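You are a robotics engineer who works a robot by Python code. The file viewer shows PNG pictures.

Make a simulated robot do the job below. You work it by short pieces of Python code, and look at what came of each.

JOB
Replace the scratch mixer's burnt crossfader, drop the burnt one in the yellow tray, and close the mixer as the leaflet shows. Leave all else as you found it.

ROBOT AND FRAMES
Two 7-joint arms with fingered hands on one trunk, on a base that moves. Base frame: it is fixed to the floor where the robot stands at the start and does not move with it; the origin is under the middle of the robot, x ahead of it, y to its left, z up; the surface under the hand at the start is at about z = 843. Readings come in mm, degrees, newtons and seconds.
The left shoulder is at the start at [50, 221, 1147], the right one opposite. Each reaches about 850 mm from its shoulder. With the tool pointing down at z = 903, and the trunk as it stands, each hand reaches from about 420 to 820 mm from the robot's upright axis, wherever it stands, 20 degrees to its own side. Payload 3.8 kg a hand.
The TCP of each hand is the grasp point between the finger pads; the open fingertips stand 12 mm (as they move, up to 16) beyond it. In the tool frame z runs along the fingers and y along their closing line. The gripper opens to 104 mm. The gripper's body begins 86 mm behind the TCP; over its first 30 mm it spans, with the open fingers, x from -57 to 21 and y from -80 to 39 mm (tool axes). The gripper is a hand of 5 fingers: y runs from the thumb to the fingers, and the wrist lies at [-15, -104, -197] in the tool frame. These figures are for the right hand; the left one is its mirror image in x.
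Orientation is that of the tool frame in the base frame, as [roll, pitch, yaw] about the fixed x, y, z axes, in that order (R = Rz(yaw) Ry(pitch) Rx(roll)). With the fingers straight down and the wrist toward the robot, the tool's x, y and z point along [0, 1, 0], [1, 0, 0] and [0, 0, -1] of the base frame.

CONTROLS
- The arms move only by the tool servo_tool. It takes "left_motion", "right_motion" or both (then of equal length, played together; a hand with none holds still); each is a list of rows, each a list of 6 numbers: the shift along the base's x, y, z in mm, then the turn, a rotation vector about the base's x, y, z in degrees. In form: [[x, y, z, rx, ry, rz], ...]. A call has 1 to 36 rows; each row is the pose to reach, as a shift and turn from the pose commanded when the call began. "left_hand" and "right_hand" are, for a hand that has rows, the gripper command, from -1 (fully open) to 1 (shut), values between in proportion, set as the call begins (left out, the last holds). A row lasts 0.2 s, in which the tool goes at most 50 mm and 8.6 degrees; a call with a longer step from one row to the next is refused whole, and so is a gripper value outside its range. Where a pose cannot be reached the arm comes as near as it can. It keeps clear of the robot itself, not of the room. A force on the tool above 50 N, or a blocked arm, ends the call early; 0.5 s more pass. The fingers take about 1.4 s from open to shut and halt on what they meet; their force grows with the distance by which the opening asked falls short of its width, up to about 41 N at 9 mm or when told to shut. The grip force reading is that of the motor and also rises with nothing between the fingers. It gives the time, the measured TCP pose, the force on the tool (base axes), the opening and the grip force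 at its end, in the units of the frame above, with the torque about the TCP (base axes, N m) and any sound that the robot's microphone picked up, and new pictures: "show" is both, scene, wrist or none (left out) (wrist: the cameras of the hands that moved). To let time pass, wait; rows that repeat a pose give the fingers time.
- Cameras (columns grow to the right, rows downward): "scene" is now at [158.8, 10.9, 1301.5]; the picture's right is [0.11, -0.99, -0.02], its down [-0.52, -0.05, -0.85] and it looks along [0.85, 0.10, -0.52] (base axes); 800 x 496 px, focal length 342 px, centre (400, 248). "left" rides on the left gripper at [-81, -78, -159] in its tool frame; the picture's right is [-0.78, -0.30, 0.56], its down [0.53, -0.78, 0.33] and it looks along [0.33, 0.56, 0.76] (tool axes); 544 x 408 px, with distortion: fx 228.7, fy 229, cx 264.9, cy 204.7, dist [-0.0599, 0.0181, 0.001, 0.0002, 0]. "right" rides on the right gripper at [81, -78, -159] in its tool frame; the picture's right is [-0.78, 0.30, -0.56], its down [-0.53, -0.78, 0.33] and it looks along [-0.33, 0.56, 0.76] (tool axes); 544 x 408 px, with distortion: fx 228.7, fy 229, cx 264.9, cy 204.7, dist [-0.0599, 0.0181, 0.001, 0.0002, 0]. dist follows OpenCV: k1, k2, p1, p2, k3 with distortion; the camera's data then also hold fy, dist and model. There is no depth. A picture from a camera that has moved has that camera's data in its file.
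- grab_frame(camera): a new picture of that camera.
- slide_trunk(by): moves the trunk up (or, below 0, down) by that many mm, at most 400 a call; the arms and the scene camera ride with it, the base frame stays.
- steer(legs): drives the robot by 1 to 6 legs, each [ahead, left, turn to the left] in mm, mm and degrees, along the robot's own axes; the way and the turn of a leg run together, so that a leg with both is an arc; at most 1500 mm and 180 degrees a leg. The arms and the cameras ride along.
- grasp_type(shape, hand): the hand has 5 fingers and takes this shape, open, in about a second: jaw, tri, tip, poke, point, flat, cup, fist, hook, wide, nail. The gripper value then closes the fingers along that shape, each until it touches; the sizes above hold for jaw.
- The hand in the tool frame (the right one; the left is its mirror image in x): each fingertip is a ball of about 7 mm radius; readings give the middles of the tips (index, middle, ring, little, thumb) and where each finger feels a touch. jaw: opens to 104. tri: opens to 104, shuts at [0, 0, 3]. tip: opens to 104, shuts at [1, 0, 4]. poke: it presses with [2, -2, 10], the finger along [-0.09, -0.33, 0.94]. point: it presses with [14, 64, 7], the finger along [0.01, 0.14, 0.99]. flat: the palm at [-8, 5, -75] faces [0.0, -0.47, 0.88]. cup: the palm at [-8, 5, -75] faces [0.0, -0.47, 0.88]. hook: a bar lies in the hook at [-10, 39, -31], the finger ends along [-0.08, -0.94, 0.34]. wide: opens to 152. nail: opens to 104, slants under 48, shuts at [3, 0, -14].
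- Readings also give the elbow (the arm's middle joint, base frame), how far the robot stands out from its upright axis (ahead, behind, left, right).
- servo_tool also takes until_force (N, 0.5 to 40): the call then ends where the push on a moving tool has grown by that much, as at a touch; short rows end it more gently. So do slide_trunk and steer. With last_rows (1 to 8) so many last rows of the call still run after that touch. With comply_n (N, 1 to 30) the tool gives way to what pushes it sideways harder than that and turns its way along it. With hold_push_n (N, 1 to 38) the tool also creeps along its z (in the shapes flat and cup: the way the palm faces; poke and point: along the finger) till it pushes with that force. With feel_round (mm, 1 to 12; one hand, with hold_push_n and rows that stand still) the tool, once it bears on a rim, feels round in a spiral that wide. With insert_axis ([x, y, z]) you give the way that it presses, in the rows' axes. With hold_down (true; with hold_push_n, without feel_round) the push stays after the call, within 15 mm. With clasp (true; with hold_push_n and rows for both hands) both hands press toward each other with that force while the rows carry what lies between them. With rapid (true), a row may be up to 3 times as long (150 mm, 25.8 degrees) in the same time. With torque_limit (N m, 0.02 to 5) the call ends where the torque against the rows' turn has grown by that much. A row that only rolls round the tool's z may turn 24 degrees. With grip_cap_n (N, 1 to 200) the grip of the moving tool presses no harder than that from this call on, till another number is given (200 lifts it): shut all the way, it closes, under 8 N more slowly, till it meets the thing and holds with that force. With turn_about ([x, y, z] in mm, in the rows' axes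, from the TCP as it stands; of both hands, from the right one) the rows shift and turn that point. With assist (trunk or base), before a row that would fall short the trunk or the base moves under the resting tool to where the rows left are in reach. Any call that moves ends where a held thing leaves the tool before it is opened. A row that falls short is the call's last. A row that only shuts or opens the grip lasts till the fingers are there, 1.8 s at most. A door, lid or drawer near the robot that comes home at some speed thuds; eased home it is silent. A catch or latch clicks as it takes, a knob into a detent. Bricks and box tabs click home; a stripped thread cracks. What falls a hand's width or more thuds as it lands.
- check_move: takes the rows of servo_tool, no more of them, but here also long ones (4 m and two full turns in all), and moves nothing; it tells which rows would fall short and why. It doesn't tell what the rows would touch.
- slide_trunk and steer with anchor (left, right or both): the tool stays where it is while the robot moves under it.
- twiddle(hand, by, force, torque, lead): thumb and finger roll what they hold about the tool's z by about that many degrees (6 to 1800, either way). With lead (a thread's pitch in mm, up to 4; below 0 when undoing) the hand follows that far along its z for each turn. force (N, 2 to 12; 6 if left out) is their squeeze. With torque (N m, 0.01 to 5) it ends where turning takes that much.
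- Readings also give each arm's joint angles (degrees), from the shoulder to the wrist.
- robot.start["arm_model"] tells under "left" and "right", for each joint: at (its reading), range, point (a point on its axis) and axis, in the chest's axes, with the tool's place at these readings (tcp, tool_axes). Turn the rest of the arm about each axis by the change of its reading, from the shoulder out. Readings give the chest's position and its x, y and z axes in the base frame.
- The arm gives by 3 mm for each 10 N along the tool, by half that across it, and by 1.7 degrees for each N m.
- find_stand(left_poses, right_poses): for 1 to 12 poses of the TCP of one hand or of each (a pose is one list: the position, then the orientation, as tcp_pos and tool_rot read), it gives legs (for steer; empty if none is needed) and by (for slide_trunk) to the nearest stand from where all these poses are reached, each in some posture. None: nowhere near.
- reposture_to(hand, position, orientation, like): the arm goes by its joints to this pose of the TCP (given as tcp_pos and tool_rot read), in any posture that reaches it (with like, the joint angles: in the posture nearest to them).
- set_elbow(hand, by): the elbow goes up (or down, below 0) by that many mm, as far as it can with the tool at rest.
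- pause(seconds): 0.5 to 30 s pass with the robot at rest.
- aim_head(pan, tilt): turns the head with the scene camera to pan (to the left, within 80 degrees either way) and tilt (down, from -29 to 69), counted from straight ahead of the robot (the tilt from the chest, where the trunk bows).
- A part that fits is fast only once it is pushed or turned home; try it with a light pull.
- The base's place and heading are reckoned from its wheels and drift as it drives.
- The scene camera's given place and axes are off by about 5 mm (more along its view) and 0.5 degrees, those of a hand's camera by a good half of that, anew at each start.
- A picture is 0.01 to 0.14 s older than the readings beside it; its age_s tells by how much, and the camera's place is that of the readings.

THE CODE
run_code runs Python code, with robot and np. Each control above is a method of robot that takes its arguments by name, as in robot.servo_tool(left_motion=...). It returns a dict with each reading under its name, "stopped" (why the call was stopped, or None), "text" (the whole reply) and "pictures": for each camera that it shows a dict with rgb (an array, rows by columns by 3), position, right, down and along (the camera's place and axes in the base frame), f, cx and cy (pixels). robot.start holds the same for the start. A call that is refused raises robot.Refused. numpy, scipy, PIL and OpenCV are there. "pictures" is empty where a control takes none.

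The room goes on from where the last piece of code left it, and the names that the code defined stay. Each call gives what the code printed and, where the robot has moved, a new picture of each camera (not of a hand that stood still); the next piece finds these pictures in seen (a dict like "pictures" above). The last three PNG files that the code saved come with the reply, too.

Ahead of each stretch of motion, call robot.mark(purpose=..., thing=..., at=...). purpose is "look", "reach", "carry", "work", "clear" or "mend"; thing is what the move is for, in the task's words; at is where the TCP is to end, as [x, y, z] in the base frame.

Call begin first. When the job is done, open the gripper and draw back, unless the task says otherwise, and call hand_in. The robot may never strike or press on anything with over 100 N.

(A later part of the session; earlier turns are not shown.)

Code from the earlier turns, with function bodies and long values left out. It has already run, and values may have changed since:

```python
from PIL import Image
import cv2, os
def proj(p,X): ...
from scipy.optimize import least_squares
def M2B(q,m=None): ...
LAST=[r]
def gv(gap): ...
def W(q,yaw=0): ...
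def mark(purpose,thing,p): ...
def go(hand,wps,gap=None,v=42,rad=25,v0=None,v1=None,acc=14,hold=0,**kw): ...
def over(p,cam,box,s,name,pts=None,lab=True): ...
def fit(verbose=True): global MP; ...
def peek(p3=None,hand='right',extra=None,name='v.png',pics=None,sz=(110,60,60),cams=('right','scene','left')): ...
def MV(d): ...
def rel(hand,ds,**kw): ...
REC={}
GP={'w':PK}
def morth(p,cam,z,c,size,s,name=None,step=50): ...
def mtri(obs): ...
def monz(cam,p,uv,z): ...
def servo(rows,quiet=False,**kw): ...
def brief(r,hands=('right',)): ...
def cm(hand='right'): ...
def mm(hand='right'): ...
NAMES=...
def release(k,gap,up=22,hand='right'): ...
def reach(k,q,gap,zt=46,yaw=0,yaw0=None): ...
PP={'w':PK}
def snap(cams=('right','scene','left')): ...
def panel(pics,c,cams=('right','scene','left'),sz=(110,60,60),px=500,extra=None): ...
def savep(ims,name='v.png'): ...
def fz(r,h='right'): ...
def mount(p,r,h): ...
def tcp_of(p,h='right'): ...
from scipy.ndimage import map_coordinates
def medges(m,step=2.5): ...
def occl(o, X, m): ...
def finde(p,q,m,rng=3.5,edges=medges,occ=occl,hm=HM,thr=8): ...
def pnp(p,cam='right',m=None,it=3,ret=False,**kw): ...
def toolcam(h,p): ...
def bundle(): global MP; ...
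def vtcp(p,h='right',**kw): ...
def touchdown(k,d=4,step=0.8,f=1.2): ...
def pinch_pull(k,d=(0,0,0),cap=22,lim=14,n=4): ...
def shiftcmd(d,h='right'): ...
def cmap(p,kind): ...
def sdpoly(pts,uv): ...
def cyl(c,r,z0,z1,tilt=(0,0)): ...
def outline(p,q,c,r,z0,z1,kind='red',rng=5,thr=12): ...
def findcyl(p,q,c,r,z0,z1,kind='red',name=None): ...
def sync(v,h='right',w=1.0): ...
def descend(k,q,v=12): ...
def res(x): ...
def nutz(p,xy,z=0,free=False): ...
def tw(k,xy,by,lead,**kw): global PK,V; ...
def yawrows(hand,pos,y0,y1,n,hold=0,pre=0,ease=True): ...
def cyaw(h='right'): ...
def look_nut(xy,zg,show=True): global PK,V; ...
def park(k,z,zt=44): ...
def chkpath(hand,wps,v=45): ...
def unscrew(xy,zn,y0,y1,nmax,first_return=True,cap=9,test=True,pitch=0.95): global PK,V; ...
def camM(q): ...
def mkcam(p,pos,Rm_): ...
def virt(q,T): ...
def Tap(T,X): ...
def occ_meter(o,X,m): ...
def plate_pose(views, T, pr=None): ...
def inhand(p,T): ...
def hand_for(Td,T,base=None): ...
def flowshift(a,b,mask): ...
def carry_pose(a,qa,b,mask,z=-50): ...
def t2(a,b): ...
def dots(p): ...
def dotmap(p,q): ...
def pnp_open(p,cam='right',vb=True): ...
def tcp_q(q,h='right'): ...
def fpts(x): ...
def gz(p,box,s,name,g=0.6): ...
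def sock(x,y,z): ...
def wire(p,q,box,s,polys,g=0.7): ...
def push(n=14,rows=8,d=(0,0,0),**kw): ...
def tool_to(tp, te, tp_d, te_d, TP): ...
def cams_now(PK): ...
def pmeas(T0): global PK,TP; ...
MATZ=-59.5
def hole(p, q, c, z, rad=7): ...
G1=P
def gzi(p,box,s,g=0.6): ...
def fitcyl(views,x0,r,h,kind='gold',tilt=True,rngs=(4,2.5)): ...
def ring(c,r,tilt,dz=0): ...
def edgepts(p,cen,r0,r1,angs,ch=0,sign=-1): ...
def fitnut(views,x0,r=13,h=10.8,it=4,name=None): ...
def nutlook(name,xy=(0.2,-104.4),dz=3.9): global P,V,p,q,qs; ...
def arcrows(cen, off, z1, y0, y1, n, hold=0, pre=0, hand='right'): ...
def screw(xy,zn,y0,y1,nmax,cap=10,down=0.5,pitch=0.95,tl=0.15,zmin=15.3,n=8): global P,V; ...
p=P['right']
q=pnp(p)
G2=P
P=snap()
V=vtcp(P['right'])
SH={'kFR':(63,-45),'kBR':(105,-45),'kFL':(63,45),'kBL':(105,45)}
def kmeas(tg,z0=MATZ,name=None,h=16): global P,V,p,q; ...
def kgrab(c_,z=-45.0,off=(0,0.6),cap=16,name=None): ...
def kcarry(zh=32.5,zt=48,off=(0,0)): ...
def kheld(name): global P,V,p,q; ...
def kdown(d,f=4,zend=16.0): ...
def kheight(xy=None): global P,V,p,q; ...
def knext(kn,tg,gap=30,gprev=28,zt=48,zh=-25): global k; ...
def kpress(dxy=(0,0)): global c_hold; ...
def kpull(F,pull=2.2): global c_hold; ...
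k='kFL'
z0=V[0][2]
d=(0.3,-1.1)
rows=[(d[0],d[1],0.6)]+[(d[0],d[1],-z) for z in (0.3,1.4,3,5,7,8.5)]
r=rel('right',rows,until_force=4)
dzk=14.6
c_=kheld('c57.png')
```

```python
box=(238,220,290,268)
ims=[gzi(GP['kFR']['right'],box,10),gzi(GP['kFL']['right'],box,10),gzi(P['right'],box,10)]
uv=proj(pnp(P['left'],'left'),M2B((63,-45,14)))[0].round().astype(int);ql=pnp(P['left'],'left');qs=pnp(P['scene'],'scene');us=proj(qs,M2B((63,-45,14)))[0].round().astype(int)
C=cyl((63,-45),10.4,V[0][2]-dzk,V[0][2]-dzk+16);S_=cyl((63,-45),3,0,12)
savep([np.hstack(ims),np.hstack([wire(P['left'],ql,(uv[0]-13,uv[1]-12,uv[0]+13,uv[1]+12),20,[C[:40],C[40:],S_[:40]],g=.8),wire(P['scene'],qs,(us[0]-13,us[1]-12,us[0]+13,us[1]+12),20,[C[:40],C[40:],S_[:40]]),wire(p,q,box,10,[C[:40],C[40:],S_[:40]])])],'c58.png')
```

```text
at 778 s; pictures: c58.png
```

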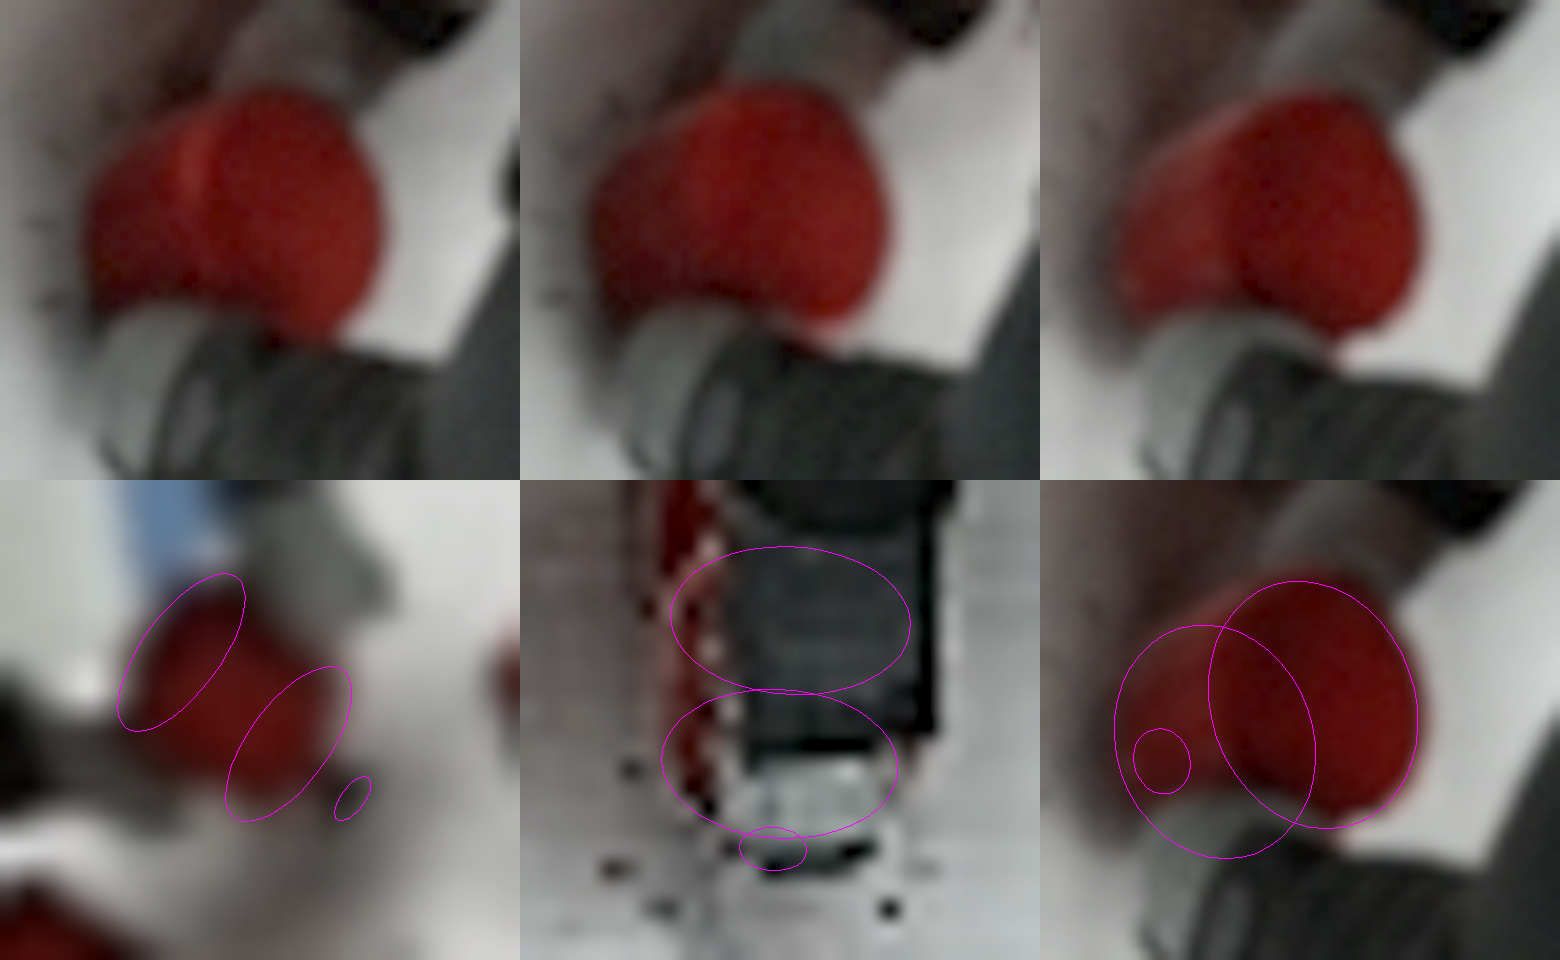

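```python
def fittilt(pp,x0,zt):
    qq=pnp(pp);x=np.array([*x0,0,0],float)
    for rng in (4,2.5):
        o=outline(pp,qq,x[:2],10.4,zt-16,zt,'red',rng)
        def rs(x):
            d=sdpoly(o,proj(qq,M2B(cyl(x[:2],10.4,zt-16,zt,x[2:4]))));return np.r_[np.sign(d)*np.sqrt(np.log1p((d/0.4)**2)),x[2:]/15]
        s=least_squares(rs,x);x=s.x
    return x,int((abs(s.fun)<0.9).sum())
for kk in SH: print(kk,fittilt(GP[kk]['right'],SH[kk],18.4))
print('now',fittilt(p,(63.5,-45),V[0][2]-dzk+16))
```

```text
kFR (array([ 62.99, -44.3 ,   0.89,   0.13]), 33)
kBR (array([105.24, -46.07,  10.25,   4.  ]), 25)
kFL (array([62.7 , 45.55,  0.87, -2.  ]), 26)
kBL (array([103.7 ,  46.17,  -2.97, -10.8 ]), 36)
now (array([ 64.41, -44.82,  -2.66,   3.8 ]), 33)
at 778 s; pictures: none, as the robot has not moved
```

```python
sync(np.r_[cm()[:2]+[0.3,-1.1],mm()[2]])
rows=[(0,0,0),(-0.5,0,-0.6),(-0.7,0,-1.5),(-0.7,0,-2.8),(-0.7,0,-4.2),(-0.7,0,-5.6),(-0.7,0,-6.8)]
r=rel('right',rows,until_force=5,right_hand=1,grip_cap_n=6);print(r['right_fingertips'])
c_=kheld('c59.png')
```

```text
t779.5 right M[ 62.3 -44.5  19. ] rot[ 0.5 -0.1  0.5] dcmd[2.6 2.3 2. ] F[ 1.7 -1.8  0.8] T[0.03, 0.0, 0.02] gap19.5 ff6.4 touch[[-0.8, 11.0, 4.0], None, None, None, [0.6, -10.4, 2.0]]
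[[0.1, 16.0, 5.3], [-8.4, -1.9, -57.6], [-25.2, -3.7, -65.5], [-37.0, -5.2, -71.1], [-0.3, -16.5, 3.2]]
vis (array([ 62.71, -45.65,  19.15]), array([ 0.37, -0.12,  0.4 ])) cmd [ 59.7  -46.8   16.98] knob [ 63.88 -45.89] 23 rel [ 1.16 -0.24]
at 780 s; pictures: scene, right, c59.png
```

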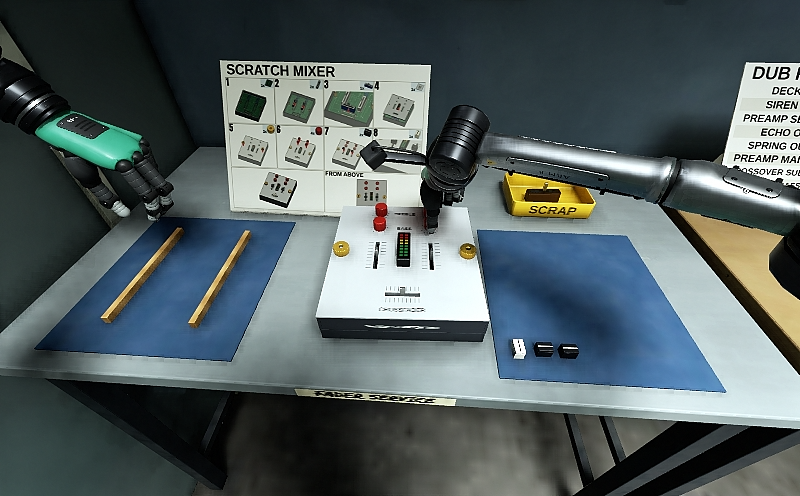

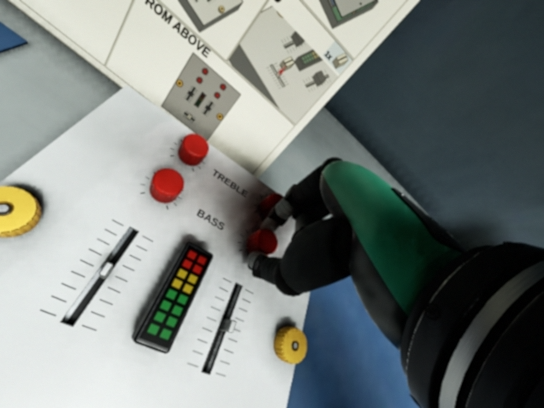

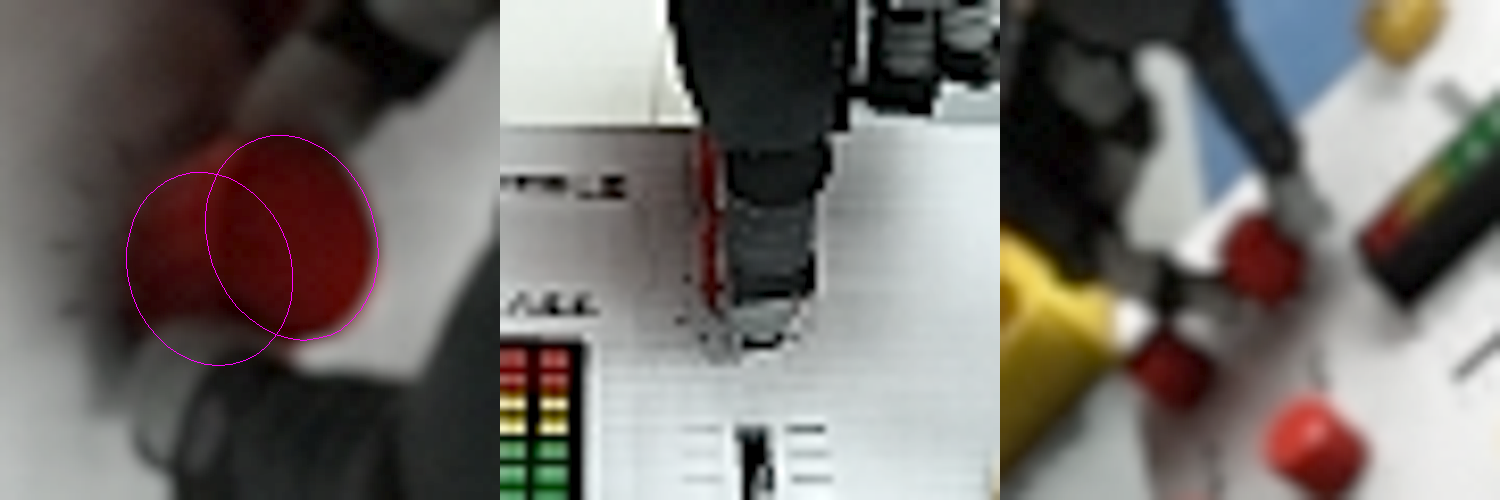

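```python
mark("work",NAMES[k],M2B((*SH[k],16)))
r=rel('right',[(0.4,-0.5,-0.3)]+[(0.6,-0.8,-z) for z in (1.2,2.4,3.4,4.4,5.4,6.2,7)],until_force=8,right_hand=1,grip_cap_n=15);print(r['right_fingertips'])
kheight()
```

```text
t781.4 right M[ 61.5 -46.   15.1] rot[ 0.4 -0.3  0.6] dcmd[1.2 1.6 5.1] F[ 1.8 -0.5  6.6] T[-0.04, -0.01, 0.0] gap17.8 ff15.0 touch[[1.3, 12.4, 3.5], None, None, None, [0.8, -9.8, 2.3]]
   | heard: snap
[[0.8, 15.2, 4.5], [-8.4, -1.9, -57.6], [-25.2, -3.7, -65.5], [-37.0, -5.2, -71.1], [0.7, -14.6, 3.8]]
vis [ 62.8  -46.82  14.95] cmd [ 60.3  -47.6    9.98] knob xy,rise [ 63.04 -44.9    0.59] 26
at 781 s; pictures: scene, right
```

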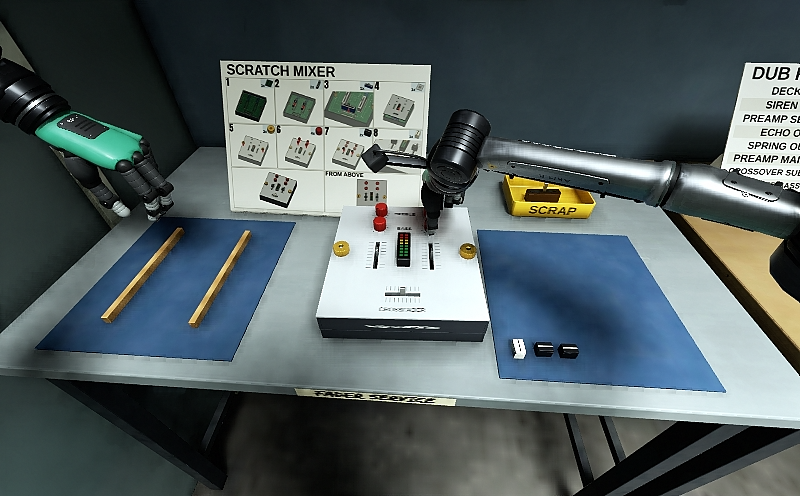

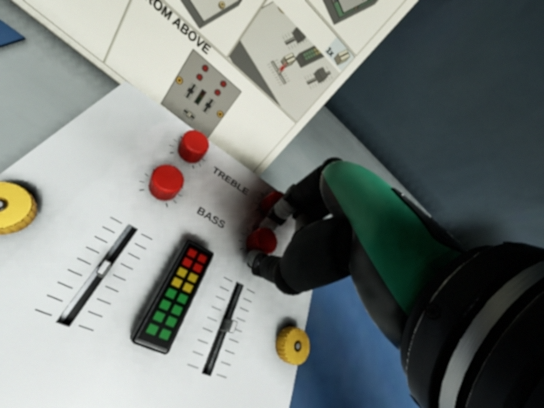

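```python
r=kpull(6.6,pull=3.6)
box=(232,214,296,274)
savep([np.hstack([gzi(D[kk]['right'],box,8) for kk in ('bL','bR','w')]) for D in (GP,PP)],'c60.png')
for kk in ('bL','bR','w'): print(kk,vtcp(GP[kk]['right']),vtcp(PP[kk]['right']))
```

```text
t782.7 right M[ 63.6 -45.3  17.1] rot[ 0.5 -0.1  0.4] dcmd[3.3 2.3 0.6] Fm[ 0.2 -0.2 -4.3] T[0.0, -0.04, 0.04] gap17.4 ff14.7 touch[[0.7, 11.6, 4.1], None, None, None, [1.2, -10.8, 2.3]]
vis [ 63.75 -47.01  16.33] cmd [ 60.3 -47.6  16.5] knob xy,rise [ 62.99 -44.98   0.55] 36
bL (array([-4.67, 45.72, 19.21]), array([-0.06, -0.04, -0.35])) (array([-141.23, -238.03,  -43.17]), array([-0.12, -0.02, -0.19]))
bR (array([ -5.61, -43.37,  20.72]), array([-0.01, -0.03, -0.27])) (array([-140.65, -203.83,  -41.5 ]), array([-0.13,  0.03, -0.29]))
w (array([-87.5 ,   0.42,  20.16]), array([-0.25,  0.08,  0.2 ])) (array([-141.27, -167.99,  -42.08]), array([-0.31,  0.01, -0.38]))
at 783 s; pictures: scene, c60.png
```

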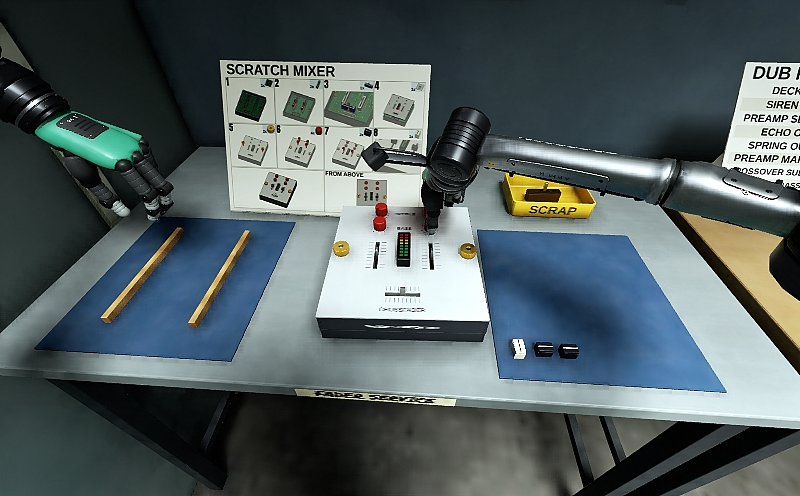

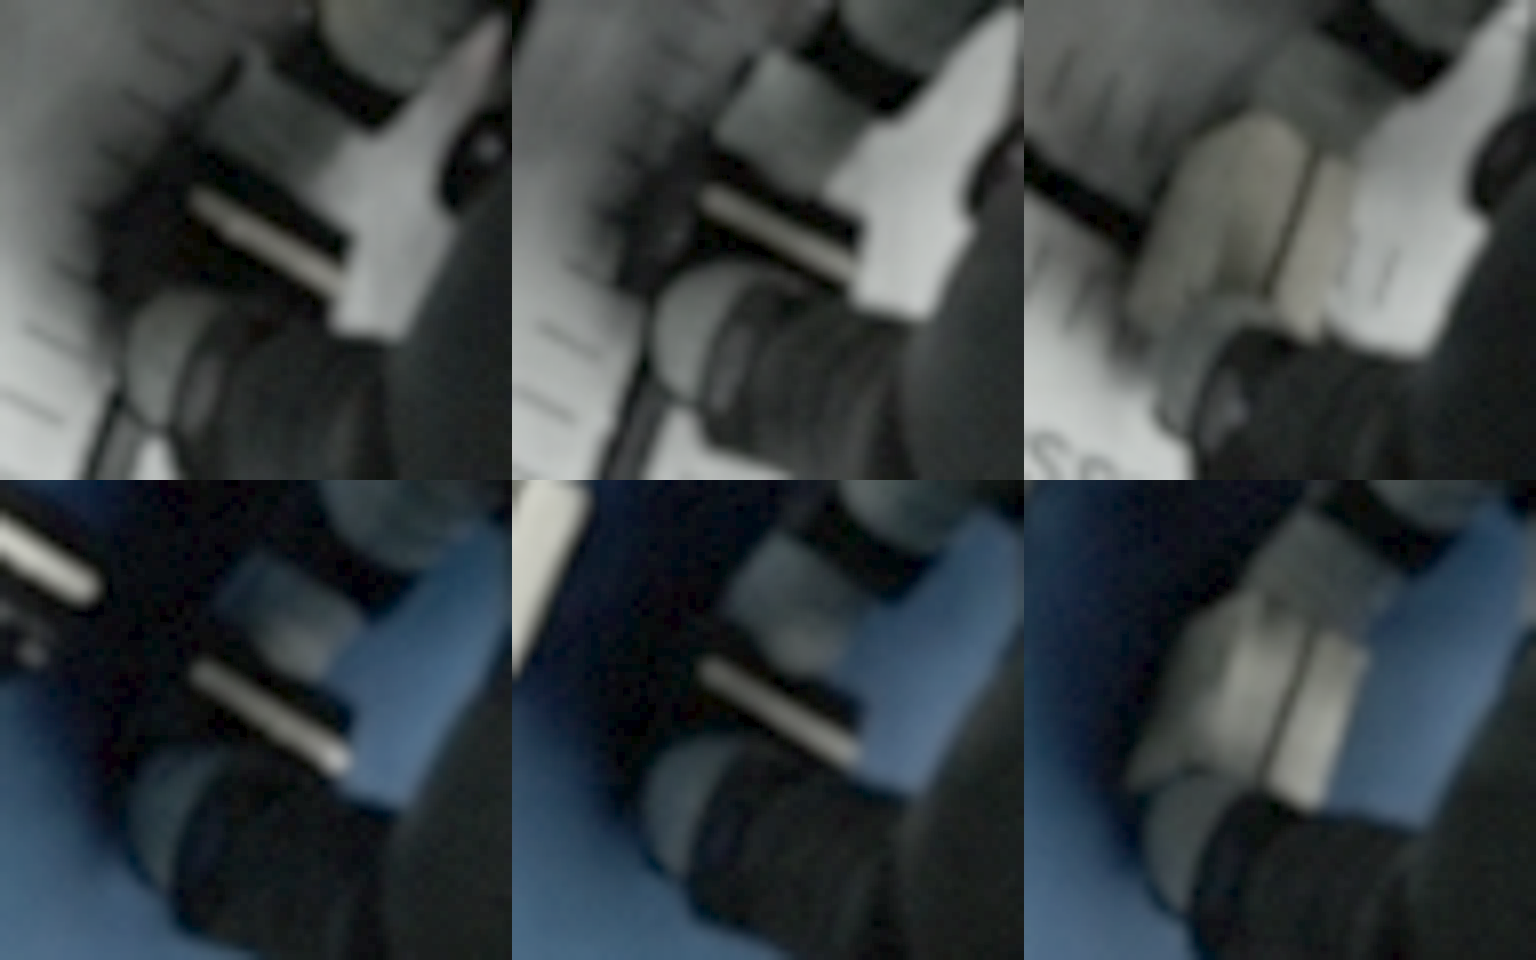

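```python
def rect(p,q,c,z,hx=12,hy=16,st=0.25):
    xs=np.arange(-hx,hx+.01,st);ys=np.arange(-hy,hy+.01,st);X,Y=np.meshgrid(xs,ys,indexing='ij')
    uv=proj(q,M2B(np.c_[X.ravel()+c[0],Y.ravel()+c[1],np.full(X.size,z)]))
    return np.stack([map_coordinates(p['rgb'][...,i].astype(float),[uv[:,1],uv[:,0]],order=3,mode='nearest').reshape(X.shape) for i in range(3)],-1),xs,ys
def stripe(p,q,c,z):
    c=np.array(c[:2],float)
    for it in range(3):
        im,xs,ys=rect(p,q,c,z);g=im[...,0];cx=[]
        yy=[j for j in range(len(ys)) if abs(ys[j])<=7];m=np.abs(xs)<=(4.5 if it==0 else 3)
        for j in yy:
            pr=g[m,j];w=np.clip(pr-(pr.max()+pr.min())/2,0,None);cx.append((w@xs[m])/w.sum())
        a,b=np.polyfit(ys[yy],cx,1)
        pr=map_coordinates(g,[(a*ys+b-xs[0])/0.25,np.arange(len(ys))],order=1);d=pr[4:]-pr[:-4];y2=ys[2:-2]
        def edge(dd,m):
            j=np.argmax(np.where(m,dd,-1e9));lo=max(0,j-5);w=np.clip(dd[lo:j+6]-0.5*dd[j],0,None);return (w@y2[lo:j+6])/w.sum()
        yl=edge(-d,y2>6);yr=edge(d,y2<-6)
        out=(c[0]+b,c[1]+yl,c[1]+yr,-np.degrees(np.arctan(a)));c=c+[b,yl-11]
    return np.array(out)
for kk in ('bL','bR'):
    pp=GP[kk]['right'];print(kk,'seated',stripe(pp,pnp(pp),REC[kk]['gv'],19));pp=PP[kk]['right'];print('  parked',stripe(pp,pnp(pp),vtcp(pp)[0],MATZ+15.5))
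c_hold=cm()+[0,0,-1.5]
r=release(k,25,up=16);sync(cm()+(V[0]-c_hold))
k='bL';tg=np.array([-141.5,-238.5]);mark("reach",NAMES[k],M2B((*tg,-43)));c=cm()
r=go('right',[W((c[0]-2,c[1]-2,52)),W((tg[0]+4,tg[1]+4,40)),W((tg[0],tg[1],-24))],gap=26,v=46,rad=26,v0=12,v1=3,acc=11,hold=1)
P=snap();p=P['right'];q=pnp(p);V=vtcp(p);print(V,cm());s_=stripe(p,q,tg,MATZ+15.5);print(s_)
print('bR',stripe(p,q,(-140.7,-204),MATZ+15.5))
savep([panel(P,(*tg,-45),extra={'':V[0]})],'c61.png')
```

```text
bL seated [-5.95 55.01 31.12  0.78]
  parked [-141.39 -228.86 -249.41   -1.36]
bR seated [ -5.13 -34.69 -58.22   3.84]
  parked [-139.71 -194.86 -215.45   -0.12]
t785.6 right M[ 61.4 -46.7  35.5] rot[ 0.5 -0.2  0.4] dcmd[1.1 0.9 3. ] F[-0.7 -0.1  0.6] T[0.02, 0.01, 0.0] gap24.4 ff0.0 touch
t788.2 right M[-143.8 -235.7  -23.1] rot[0.4 0.  0.6] dcmd[-2.3  2.8  0.9] F[-0.6 -0.7  0.5] T[-0.01, 0.0, 0.0] gap25.2 ff0.0 touch
(array([-143.04, -237.03,  -22.91]), array([ 0.49, -0.07,  0.41])) [-141.5 -238.5  -24. ]
[-142.26 -228.88 -249.47   -1.24]
bR [-140.39 -194.25 -215.19   -0.7 ]
at 788 s; pictures: scene, right, c61.png
```

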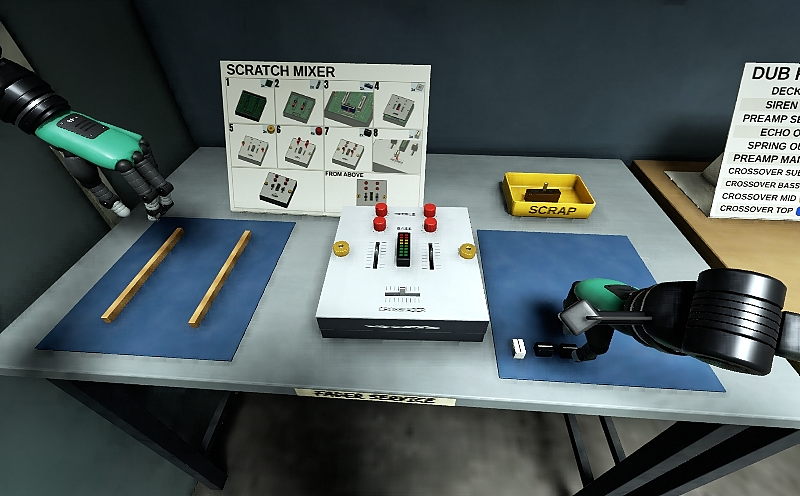

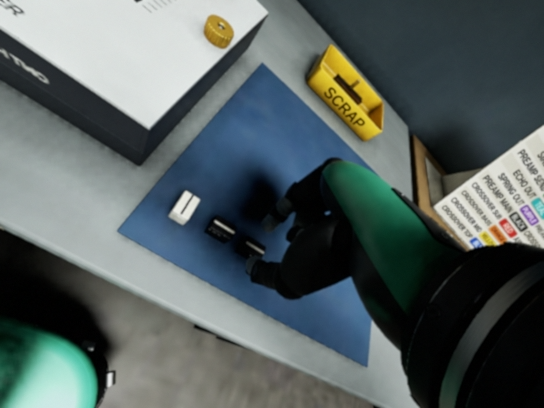

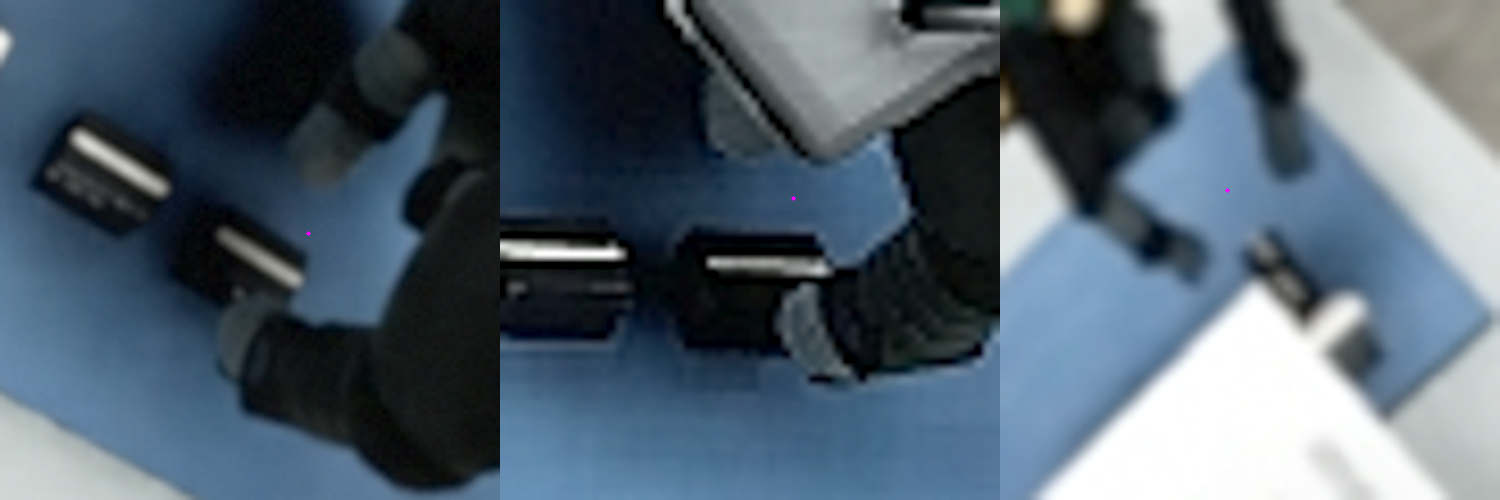

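```python
ZM=-43.35
def cgrab(c_,z=-44.6,cap=15,yaw=0,name=None):
    global P,p,q,V
    sync(V[0]);tg=np.r_[c_,z];mark("reach",NAMES[k],M2B(tg));c=cm()
    r=go('right',[W(np.r_[tg[:2],c[2]-6],yaw),W(tg,yaw)],v=10,rad=4,v0=5,v1=2,acc=5,until_force=3)
    if r['stopped']: return None
    r=rel('right',[(0,0,0)]*2,right_hand=1,grip_cap_n=cap);print(r['right_fingertips'])
    P=snap();p=P['right'];q=pnp(p);V=vtcp(p);print(V,cm());return r
s_=stripe(p,q,tg,ZM);print(s_)
r=cgrab((s_[0]+0.3,(s_[1]+s_[2])/2),yaw=-1)
s_=stripe(p,q,V[0],ZM);print(s_,s_[0]-V[0][0],s_[1]-10.3-V[0][1]);G3=P;dzc=V[0][2]-ZM
savep([panel(P,(*tg,-45),extra={'':V[0]})],'c62.png')
# lever as seen now
ims=[]
for pp in (GP['kFR']['right'],G1['right'],seen['right']):
    pass
```

```text
[-142.56 -228.62 -249.14   -1.24]
t789.7 right M[-142.5 -239.1  -44.7] rot[ 0.5 -0.  -0.3] dcmd[-0.3 -0.2 -0.1] F[0.5 0.1 0.3] T[-0.03, 0.0, 0.0] gap25.2 ff0.0 touch
t791.4 right M[-142.6 -239.1  -44.7] rot[ 0.4 -0.  -0.3] dcmd[-0.3 -0.3 -0.1] Fm[-0.1 -0.1  0.2] T[-0.01, 0.0, 0.01] gap7.8 ff14.9 touch[[2.9, 6.4, 3.8], None, None, None, [0.7, -8.5, 2.6]]
[[3.6, 10.1, 3.7], [-9.5, -3.9, -54.9], [-24.1, -7.0, -61.9], [-35.4, -6.6, -66.8], [0.6, -12.9, 2.7]]
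(array([-142.39, -240.36,  -44.98]), array([ 0.4 , -0.14, -0.46])) [-142.26 -238.88  -44.6 ]
[-142.64 -229.25 -249.08   10.01] -0.25068012799241046 0.8156093420992079
at 791 s; pictures: scene, right, c62.png
```

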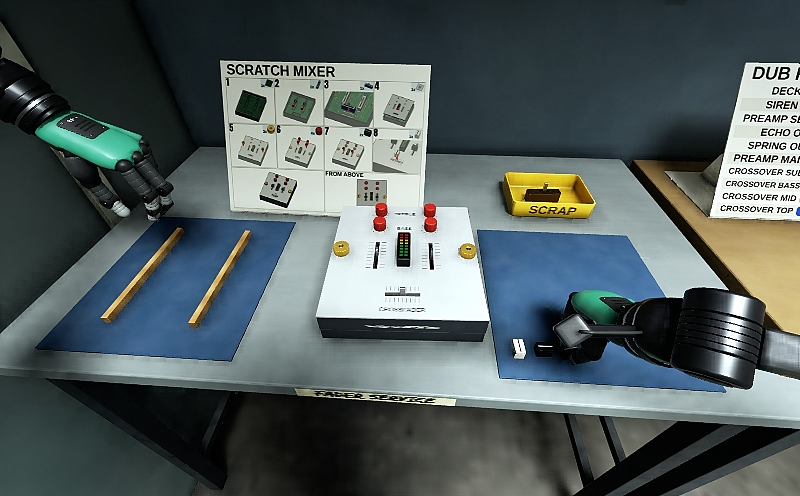

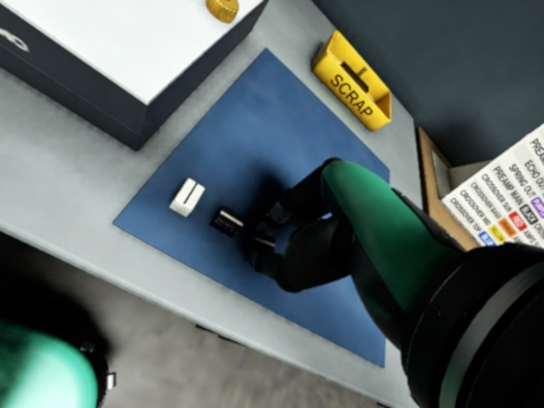

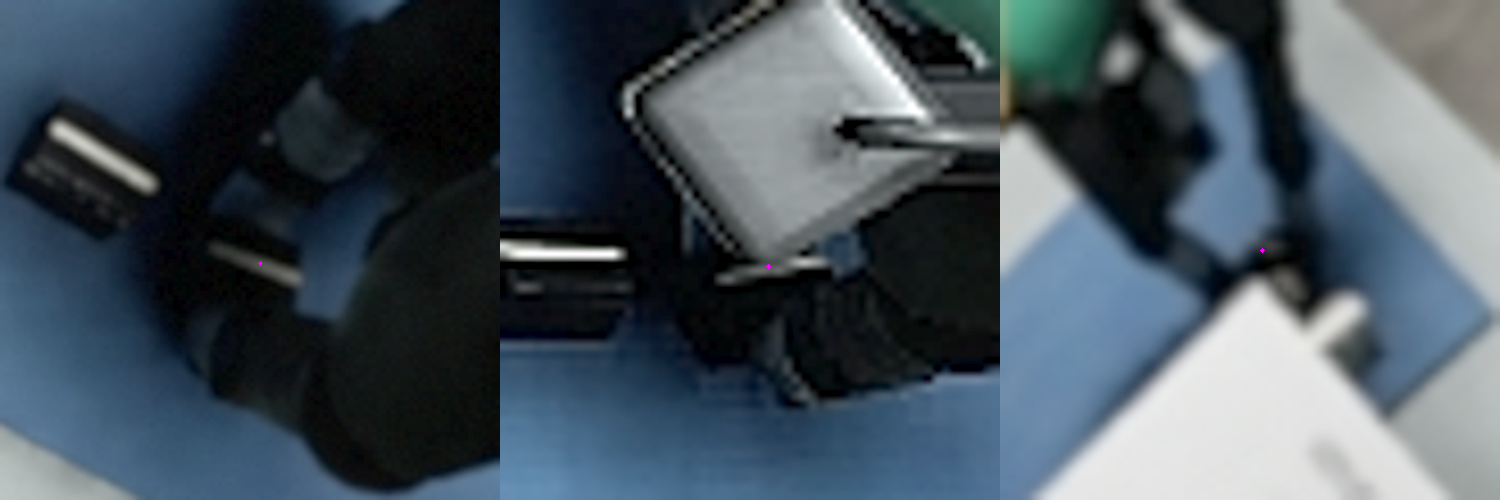

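```python
mark("carry",NAMES[k],M2B((-5.5,44.5,18)));sync(V[0],w=0.6);c=cm()
r=go('right',[W((c[0],c[1]+2,44),-1),W((-12,10,50),-4),W((-6,30,41),-4)],v=44,rad=26,v0=7,v1=4,acc=11,hold=1,right_hand=1,grip_cap_n=11);print(r['right_fingertips'])
def cheld(name,lev):
    global P,p,q,V
    P=snap();p=P['right'];q=pnp(p);V=vtcp(p);zt=V[0][2]-dzc;s_=stripe(p,q,V[0],zt);cc=np.array([s_[0],s_[1]-10.3])
    print('vis',V,'cmd',cm(),'stripe',s_,'cap',cc,'rel',cc-V[0][:2],'top',round(zt,1))
    uv=proj(q,M2B((lev[0],lev[1],14)))[0].round().astype(int)
    B_=lambda z:np.array([[lev[0]+a,lev[1]+b,z] for a,b in((-4,-1.5),(4,-1.5),(4,1.5),(-4,1.5))])
    savep([np.hstack([wire(p,q,(uv[0]-25,uv[1]-32,uv[0]+39,uv[1]+32),500/64,[B_(0),B_(13)],g=0.6),panel(P,(lev[0],lev[1],18),cams=('scene','left'),sz=(50,44))])],name);return cc,s_
cc,s_=cheld('c63.png',(-5.5,44.5))
```

```text
t794.5 right M[-7.6 31.5 40.9] rot[ 0.5 -0.1 -3.4] dcmd[-1.6  1.5 -0.1] F[-0.1  0.4 -0.1] T[0.02, -0.05, 0.0] gap9.0 ff11.3 touch[[0.5, 7.8, 3.9], None, None, None, [1.2, -7.4, 2.1]]
[[0.4, 10.6, 4.0], [-9.2, -2.2, -59.1], [-24.4, -3.6, -64.6], [-37.2, -5.6, -70.9], [0.6, -13.2, 2.5]]
vis (array([-7.51, 29.94, 40.86]), array([ 0.51, -0.13, -3.55])) cmd [-6. 30. 41.] stripe [-7.17 41.15 16.43 -5.2 ] cap [-7.17 30.85] rel [0.34 0.91] top 42.5
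at 794 s; pictures: scene, right, c63.png
```

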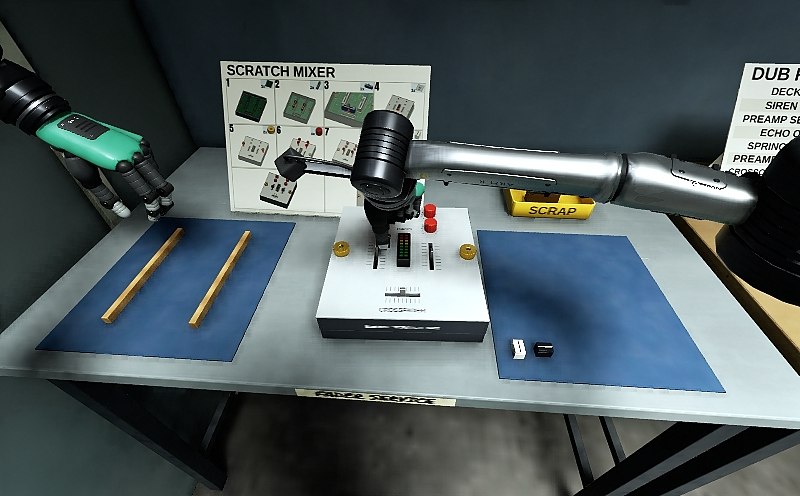

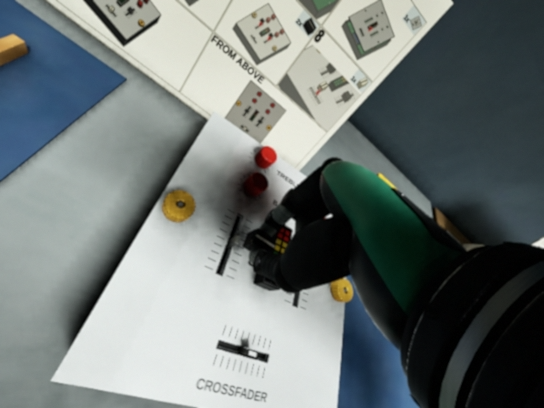

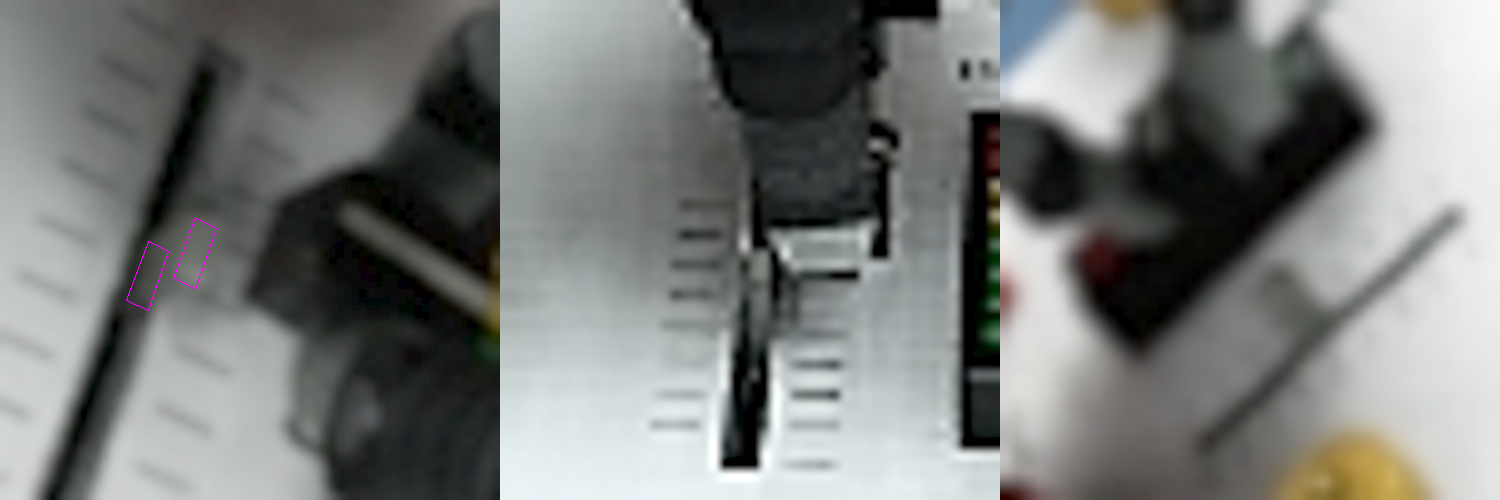

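```python
def wire2(p,q,box,s,polys,lo=None,hi=None):
    im=np.array(Image.fromarray(p['rgb']).crop(box).resize((int((box[2]-box[0])*s),int((box[3]-box[1])*s)),Image.BICUBIC)).astype(float)
    lo=np.percentile(im,8) if lo is None else lo;hi=np.percentile(im,97) if hi is None else hi
    im=(255*np.clip((im-lo)/(hi-lo),0,1)).astype('u1')
    for P_ in polys:
        uv=(proj(q,M2B(P_))+.5-box[:2])*s;cv2.polylines(im,[uv.round().astype('i4')],True,(255,0,255),1)
    return im
def lever(c,hx=4,hy=1.5,z=13):
    B_=lambda z:np.array([[c[0]+a,c[1]+b,z] for a,b in((-hx,-hy),(hx,-hy),(hx,hy),(-hx,hy))]);return [B_(0),B_(z)]
def levview(pp,cam,c,hw=14,px=500,**kw):
    qq=pnp(pp,cam);uv=proj(qq,M2B((c[0],c[1],7)))[0].round().astype(int);return wire2(pp,qq,(uv[0]-hw,uv[1]-hw,uv[0]+hw,uv[1]+hw),px/2/hw,lever(c,**kw))[:px,:px]
Lc=(-5.5,44.5);Rc_=(-5.2,-45.5)
savep([np.hstack([levview(p,'right',Lc),levview(P['left'],'left',Lc,10),levview(G3['left'],'left',Lc,10)]),np.hstack([levview(G1['right'],'right',Rc_,25),levview(G2['right'],'right',Rc_,20),levview(G3['left'],'left',Rc_,10)])],'c64.png')
```

```text
at 794 s; pictures: c64.png
```

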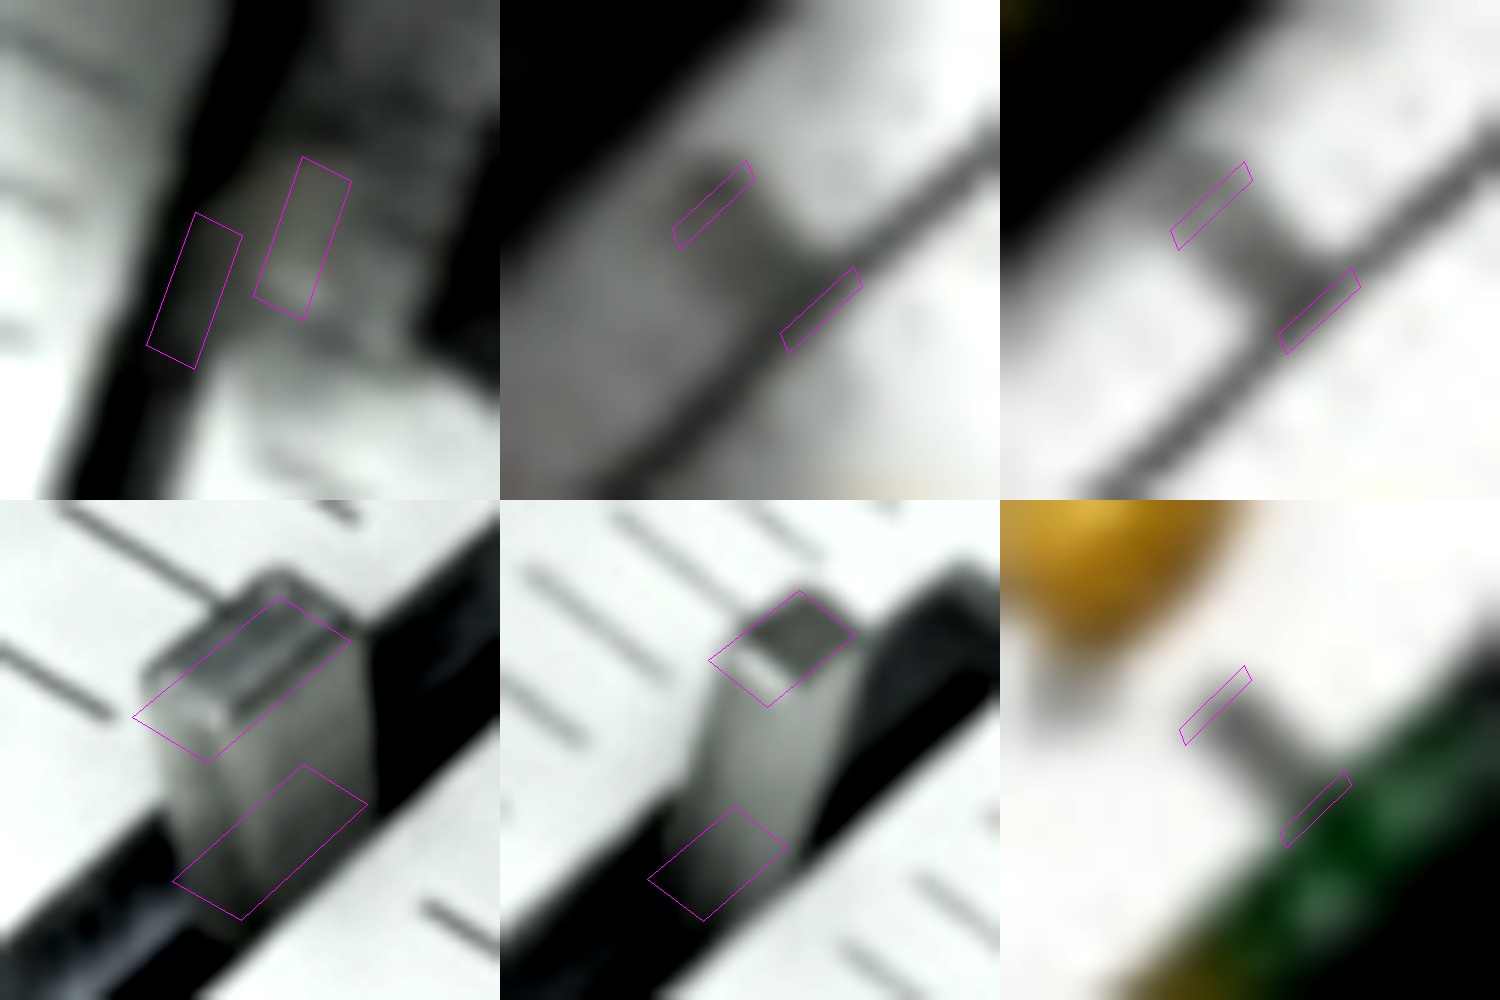

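```python
def cmove(d,dyaw,z,n=5):
    t=(1-np.cos(np.pi*np.arange(1,n+1)/n))/2;z0=V[0][2]
    return rel('right',[(d[0]*s,d[1]*s,(z-z0)*s**1.5,0,0,dyaw*s) for s in t])
LT=np.array([-5.5,44.1])
r=cmove(LT-cc,4.6,32.0)
cc,s_=cheld('c65.png',Lc)
```

```text
t795.9 right M[-5.3 43.8 32.2] rot[0.3 0.2 0.9] dcmd[-0.9  0.6  0. ] F[ 0.5 -0.1 -0.1] T[0.01, -0.03, -0.02] gap9.0 ff10.7 touch[[1.3, 6.6, 4.1], None, None, None, [0.6, -7.4, 2.9]]
vis (array([-4.72, 42.59, 32.65]), array([0.45, 0.12, 0.63])) cmd [-4.33 43.25 32.14] stripe [-4.39 53.85 33.71 -0.85] cap [-4.39 43.55] rel [0.33 0.97] top 34.3
at 796 s; pictures: scene, right, c65.png
```

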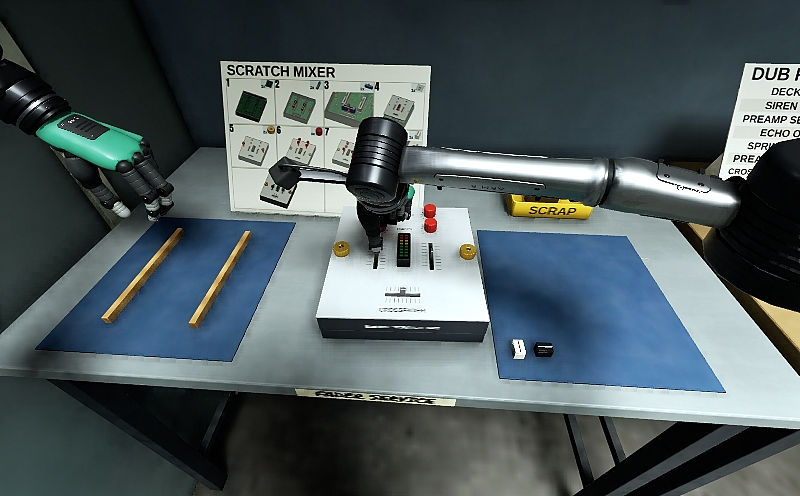

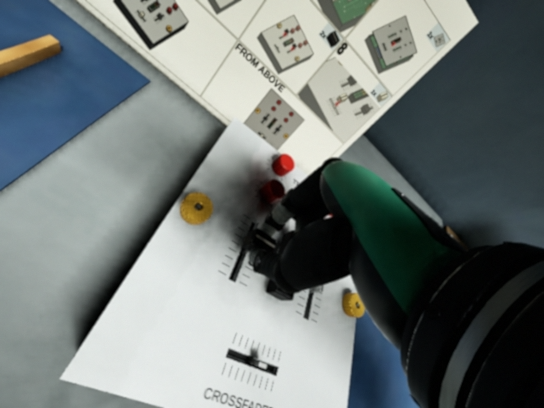

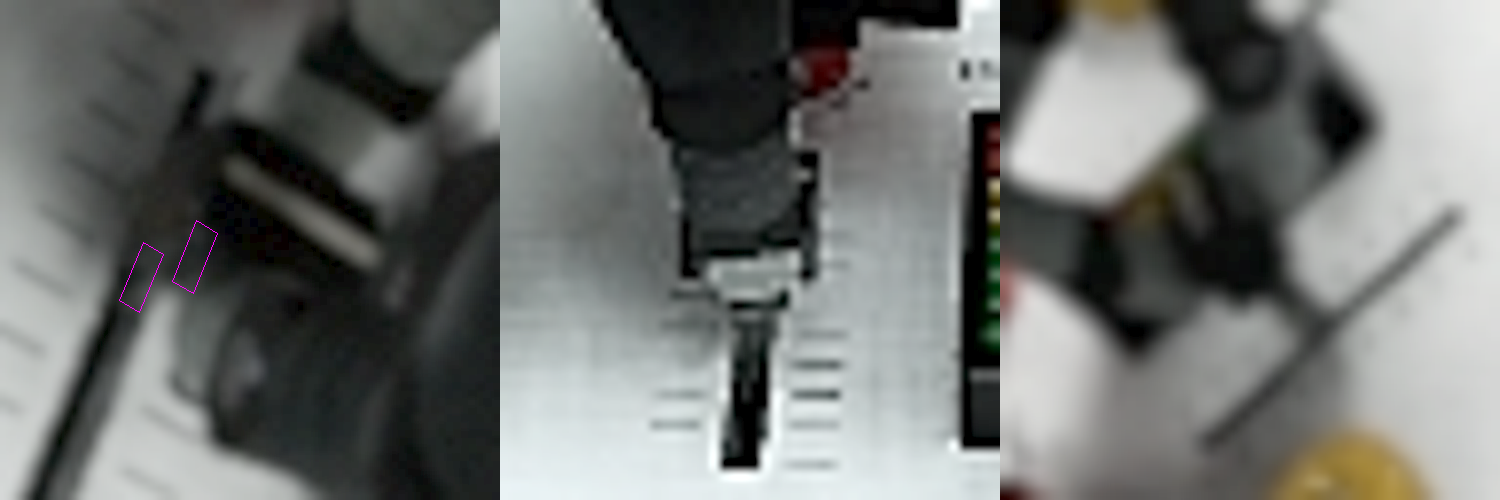

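```python
def cdown(d,dyaw=0,f=3.5,zend=18.2):
    z0=V[0][2];rows=[(d[0],d[1],-0.6,0,0,dyaw)]+[(d[0],d[1],z-z0,0,0,dyaw) for z in (30.3,29,27.8,26.5,25,23,21,19.5,zend) if z<z0-1.2]
    r=rel('right',rows,until_force=f);print(r['right_fingertips']);return r
r=cdown(LT-cc,0.6)
cc,s_=cheld('c66.png',Lc)
```

```text
t797.7 right M[-5.7 45.  27.5] rot[0.4 0.  1.7] dcmd[-0.3  1.2  0. ] F[0.9 0.1 1.1] T[-0.03, 0.01, 0.02] gap9.0 ff10.9 touch[[0.7, 7.0, 3.7], None, None, None, [0.5, -7.6, 2.9]]
   | stopped in row 7 (right hand): the force on the tool changed by as much as was asked; the commanded pose now lies on the row's line, as far along as the tool got
[[0.4, 10.6, 4.0], [-9.2, -2.2, -59.1], [-24.4, -3.6, -64.6], [-37.2, -5.6, -70.9], [0.6, -13.2, 2.5]]
vis (array([-4.83, 43.52, 28.34]), array([0.45, 0.08, 1.46])) cmd [-5.44 43.8  27.47] stripe [-4.35 54.95 28.63  1.52] cap [-4.35 44.65] rel [0.47 1.13] top 30.0
at 798 s; pictures: scene, right, c66.png
```

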